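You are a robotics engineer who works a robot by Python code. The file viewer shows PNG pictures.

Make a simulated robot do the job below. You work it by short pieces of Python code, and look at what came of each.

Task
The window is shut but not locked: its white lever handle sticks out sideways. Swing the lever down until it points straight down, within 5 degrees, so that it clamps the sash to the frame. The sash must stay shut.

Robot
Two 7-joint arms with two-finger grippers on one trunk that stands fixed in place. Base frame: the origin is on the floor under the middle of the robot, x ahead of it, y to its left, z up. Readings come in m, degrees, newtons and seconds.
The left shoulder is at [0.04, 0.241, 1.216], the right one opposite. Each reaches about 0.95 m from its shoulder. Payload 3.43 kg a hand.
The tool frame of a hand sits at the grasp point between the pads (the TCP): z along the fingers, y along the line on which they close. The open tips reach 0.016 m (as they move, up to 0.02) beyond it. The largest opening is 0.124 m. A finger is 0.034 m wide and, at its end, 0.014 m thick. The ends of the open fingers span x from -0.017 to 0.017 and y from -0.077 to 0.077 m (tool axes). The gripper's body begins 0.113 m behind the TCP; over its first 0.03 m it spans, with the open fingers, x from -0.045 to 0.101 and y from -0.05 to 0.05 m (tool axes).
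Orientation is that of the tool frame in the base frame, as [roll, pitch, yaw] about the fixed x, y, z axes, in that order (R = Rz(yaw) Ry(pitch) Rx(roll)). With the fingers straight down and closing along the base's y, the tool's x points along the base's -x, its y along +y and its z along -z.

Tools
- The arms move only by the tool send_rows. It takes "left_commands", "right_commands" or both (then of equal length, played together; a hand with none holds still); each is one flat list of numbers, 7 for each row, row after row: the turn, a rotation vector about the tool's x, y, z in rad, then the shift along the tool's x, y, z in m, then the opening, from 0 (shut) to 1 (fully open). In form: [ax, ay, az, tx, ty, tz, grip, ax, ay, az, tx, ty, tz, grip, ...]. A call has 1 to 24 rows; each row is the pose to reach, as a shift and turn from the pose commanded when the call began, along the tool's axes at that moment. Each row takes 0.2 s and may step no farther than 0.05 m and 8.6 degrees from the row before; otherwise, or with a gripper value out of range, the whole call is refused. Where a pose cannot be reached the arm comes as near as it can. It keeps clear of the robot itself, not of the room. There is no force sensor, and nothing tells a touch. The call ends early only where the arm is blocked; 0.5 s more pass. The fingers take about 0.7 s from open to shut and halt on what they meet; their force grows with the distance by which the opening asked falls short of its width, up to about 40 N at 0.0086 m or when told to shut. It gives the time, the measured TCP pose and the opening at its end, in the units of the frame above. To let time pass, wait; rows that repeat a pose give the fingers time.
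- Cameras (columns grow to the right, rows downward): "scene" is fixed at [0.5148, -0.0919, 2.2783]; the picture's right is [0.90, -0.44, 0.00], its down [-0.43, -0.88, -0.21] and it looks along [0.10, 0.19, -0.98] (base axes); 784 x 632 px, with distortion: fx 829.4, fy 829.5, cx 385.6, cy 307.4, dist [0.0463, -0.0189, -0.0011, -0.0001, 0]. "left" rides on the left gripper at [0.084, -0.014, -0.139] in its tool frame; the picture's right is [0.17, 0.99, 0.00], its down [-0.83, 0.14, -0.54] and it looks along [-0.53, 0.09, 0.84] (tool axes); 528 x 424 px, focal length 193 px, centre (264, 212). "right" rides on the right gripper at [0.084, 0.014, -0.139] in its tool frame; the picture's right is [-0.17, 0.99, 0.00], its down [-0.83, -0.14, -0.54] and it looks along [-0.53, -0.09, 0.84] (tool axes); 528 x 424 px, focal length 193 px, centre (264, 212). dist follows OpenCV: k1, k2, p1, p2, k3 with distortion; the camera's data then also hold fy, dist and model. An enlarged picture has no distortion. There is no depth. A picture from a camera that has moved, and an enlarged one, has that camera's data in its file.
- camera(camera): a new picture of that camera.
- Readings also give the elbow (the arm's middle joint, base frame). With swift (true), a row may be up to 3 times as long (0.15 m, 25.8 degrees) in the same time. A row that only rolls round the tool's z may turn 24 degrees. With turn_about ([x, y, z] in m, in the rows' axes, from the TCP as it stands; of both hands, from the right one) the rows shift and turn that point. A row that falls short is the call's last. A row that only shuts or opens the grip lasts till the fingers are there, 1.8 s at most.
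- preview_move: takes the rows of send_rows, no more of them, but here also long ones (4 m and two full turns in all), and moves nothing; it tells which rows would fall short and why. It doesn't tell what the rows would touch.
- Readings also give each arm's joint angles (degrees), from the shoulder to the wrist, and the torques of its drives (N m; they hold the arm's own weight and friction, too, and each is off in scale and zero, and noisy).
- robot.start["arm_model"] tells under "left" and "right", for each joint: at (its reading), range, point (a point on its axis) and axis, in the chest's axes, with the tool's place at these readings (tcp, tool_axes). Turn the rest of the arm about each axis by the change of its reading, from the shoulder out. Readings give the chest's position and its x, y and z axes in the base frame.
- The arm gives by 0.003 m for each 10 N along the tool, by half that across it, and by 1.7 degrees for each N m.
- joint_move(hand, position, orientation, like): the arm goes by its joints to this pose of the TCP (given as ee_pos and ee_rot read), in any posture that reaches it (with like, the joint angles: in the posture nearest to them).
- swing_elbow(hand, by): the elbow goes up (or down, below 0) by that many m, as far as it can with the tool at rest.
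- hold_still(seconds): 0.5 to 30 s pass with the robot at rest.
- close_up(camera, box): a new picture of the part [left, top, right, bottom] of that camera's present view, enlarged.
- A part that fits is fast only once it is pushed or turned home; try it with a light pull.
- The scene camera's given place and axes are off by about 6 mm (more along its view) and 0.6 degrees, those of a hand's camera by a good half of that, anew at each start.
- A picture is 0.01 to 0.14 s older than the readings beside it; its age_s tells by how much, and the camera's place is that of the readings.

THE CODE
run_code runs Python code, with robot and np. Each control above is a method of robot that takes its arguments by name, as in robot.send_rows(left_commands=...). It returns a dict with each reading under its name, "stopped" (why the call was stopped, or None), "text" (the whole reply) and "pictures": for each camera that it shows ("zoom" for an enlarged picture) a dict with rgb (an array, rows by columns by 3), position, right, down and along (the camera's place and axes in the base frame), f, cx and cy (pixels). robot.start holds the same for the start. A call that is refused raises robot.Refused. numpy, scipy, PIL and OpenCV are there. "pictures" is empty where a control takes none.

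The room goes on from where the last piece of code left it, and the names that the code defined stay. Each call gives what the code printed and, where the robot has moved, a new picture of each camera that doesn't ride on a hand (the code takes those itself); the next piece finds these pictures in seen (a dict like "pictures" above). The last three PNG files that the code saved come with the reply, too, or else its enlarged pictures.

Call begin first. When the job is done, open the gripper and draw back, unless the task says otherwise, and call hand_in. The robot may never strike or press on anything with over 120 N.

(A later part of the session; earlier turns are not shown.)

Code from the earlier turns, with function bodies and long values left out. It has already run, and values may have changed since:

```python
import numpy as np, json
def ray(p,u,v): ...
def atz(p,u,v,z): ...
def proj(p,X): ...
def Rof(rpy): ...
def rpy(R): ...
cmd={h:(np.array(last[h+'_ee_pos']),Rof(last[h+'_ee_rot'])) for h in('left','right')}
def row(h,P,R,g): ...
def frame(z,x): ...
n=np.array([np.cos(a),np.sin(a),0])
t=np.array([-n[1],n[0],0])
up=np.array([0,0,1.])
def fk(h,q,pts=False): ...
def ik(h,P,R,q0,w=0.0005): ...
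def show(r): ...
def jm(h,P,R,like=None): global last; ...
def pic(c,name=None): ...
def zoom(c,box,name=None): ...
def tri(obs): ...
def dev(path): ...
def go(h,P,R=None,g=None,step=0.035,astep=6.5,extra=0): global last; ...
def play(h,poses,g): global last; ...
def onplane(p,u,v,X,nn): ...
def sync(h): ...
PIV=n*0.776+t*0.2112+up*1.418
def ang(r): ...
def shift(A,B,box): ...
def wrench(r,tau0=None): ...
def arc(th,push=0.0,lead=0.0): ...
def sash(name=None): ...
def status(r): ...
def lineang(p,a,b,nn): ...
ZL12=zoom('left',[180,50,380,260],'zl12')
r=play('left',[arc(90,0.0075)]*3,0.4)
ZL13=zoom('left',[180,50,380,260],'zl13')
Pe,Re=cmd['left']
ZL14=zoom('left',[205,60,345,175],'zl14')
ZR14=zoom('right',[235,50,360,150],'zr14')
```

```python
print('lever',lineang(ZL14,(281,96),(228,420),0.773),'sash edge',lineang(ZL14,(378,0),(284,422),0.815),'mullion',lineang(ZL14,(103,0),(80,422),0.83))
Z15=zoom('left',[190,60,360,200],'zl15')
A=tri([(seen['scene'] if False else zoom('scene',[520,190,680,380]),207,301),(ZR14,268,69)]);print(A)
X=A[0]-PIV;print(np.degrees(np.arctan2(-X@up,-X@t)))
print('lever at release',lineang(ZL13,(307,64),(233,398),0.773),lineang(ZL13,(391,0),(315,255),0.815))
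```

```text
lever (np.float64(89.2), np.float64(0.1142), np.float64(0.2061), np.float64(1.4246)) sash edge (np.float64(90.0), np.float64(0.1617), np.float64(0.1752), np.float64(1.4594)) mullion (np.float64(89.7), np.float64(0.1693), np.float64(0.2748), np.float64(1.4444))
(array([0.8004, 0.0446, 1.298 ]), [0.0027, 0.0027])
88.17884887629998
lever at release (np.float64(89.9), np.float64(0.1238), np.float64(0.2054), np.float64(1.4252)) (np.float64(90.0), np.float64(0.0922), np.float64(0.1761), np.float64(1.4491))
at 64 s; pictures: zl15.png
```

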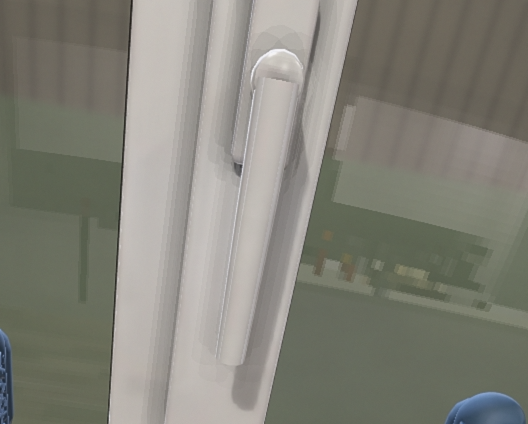

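Request:
hand_in()

```text
Handed in.
```

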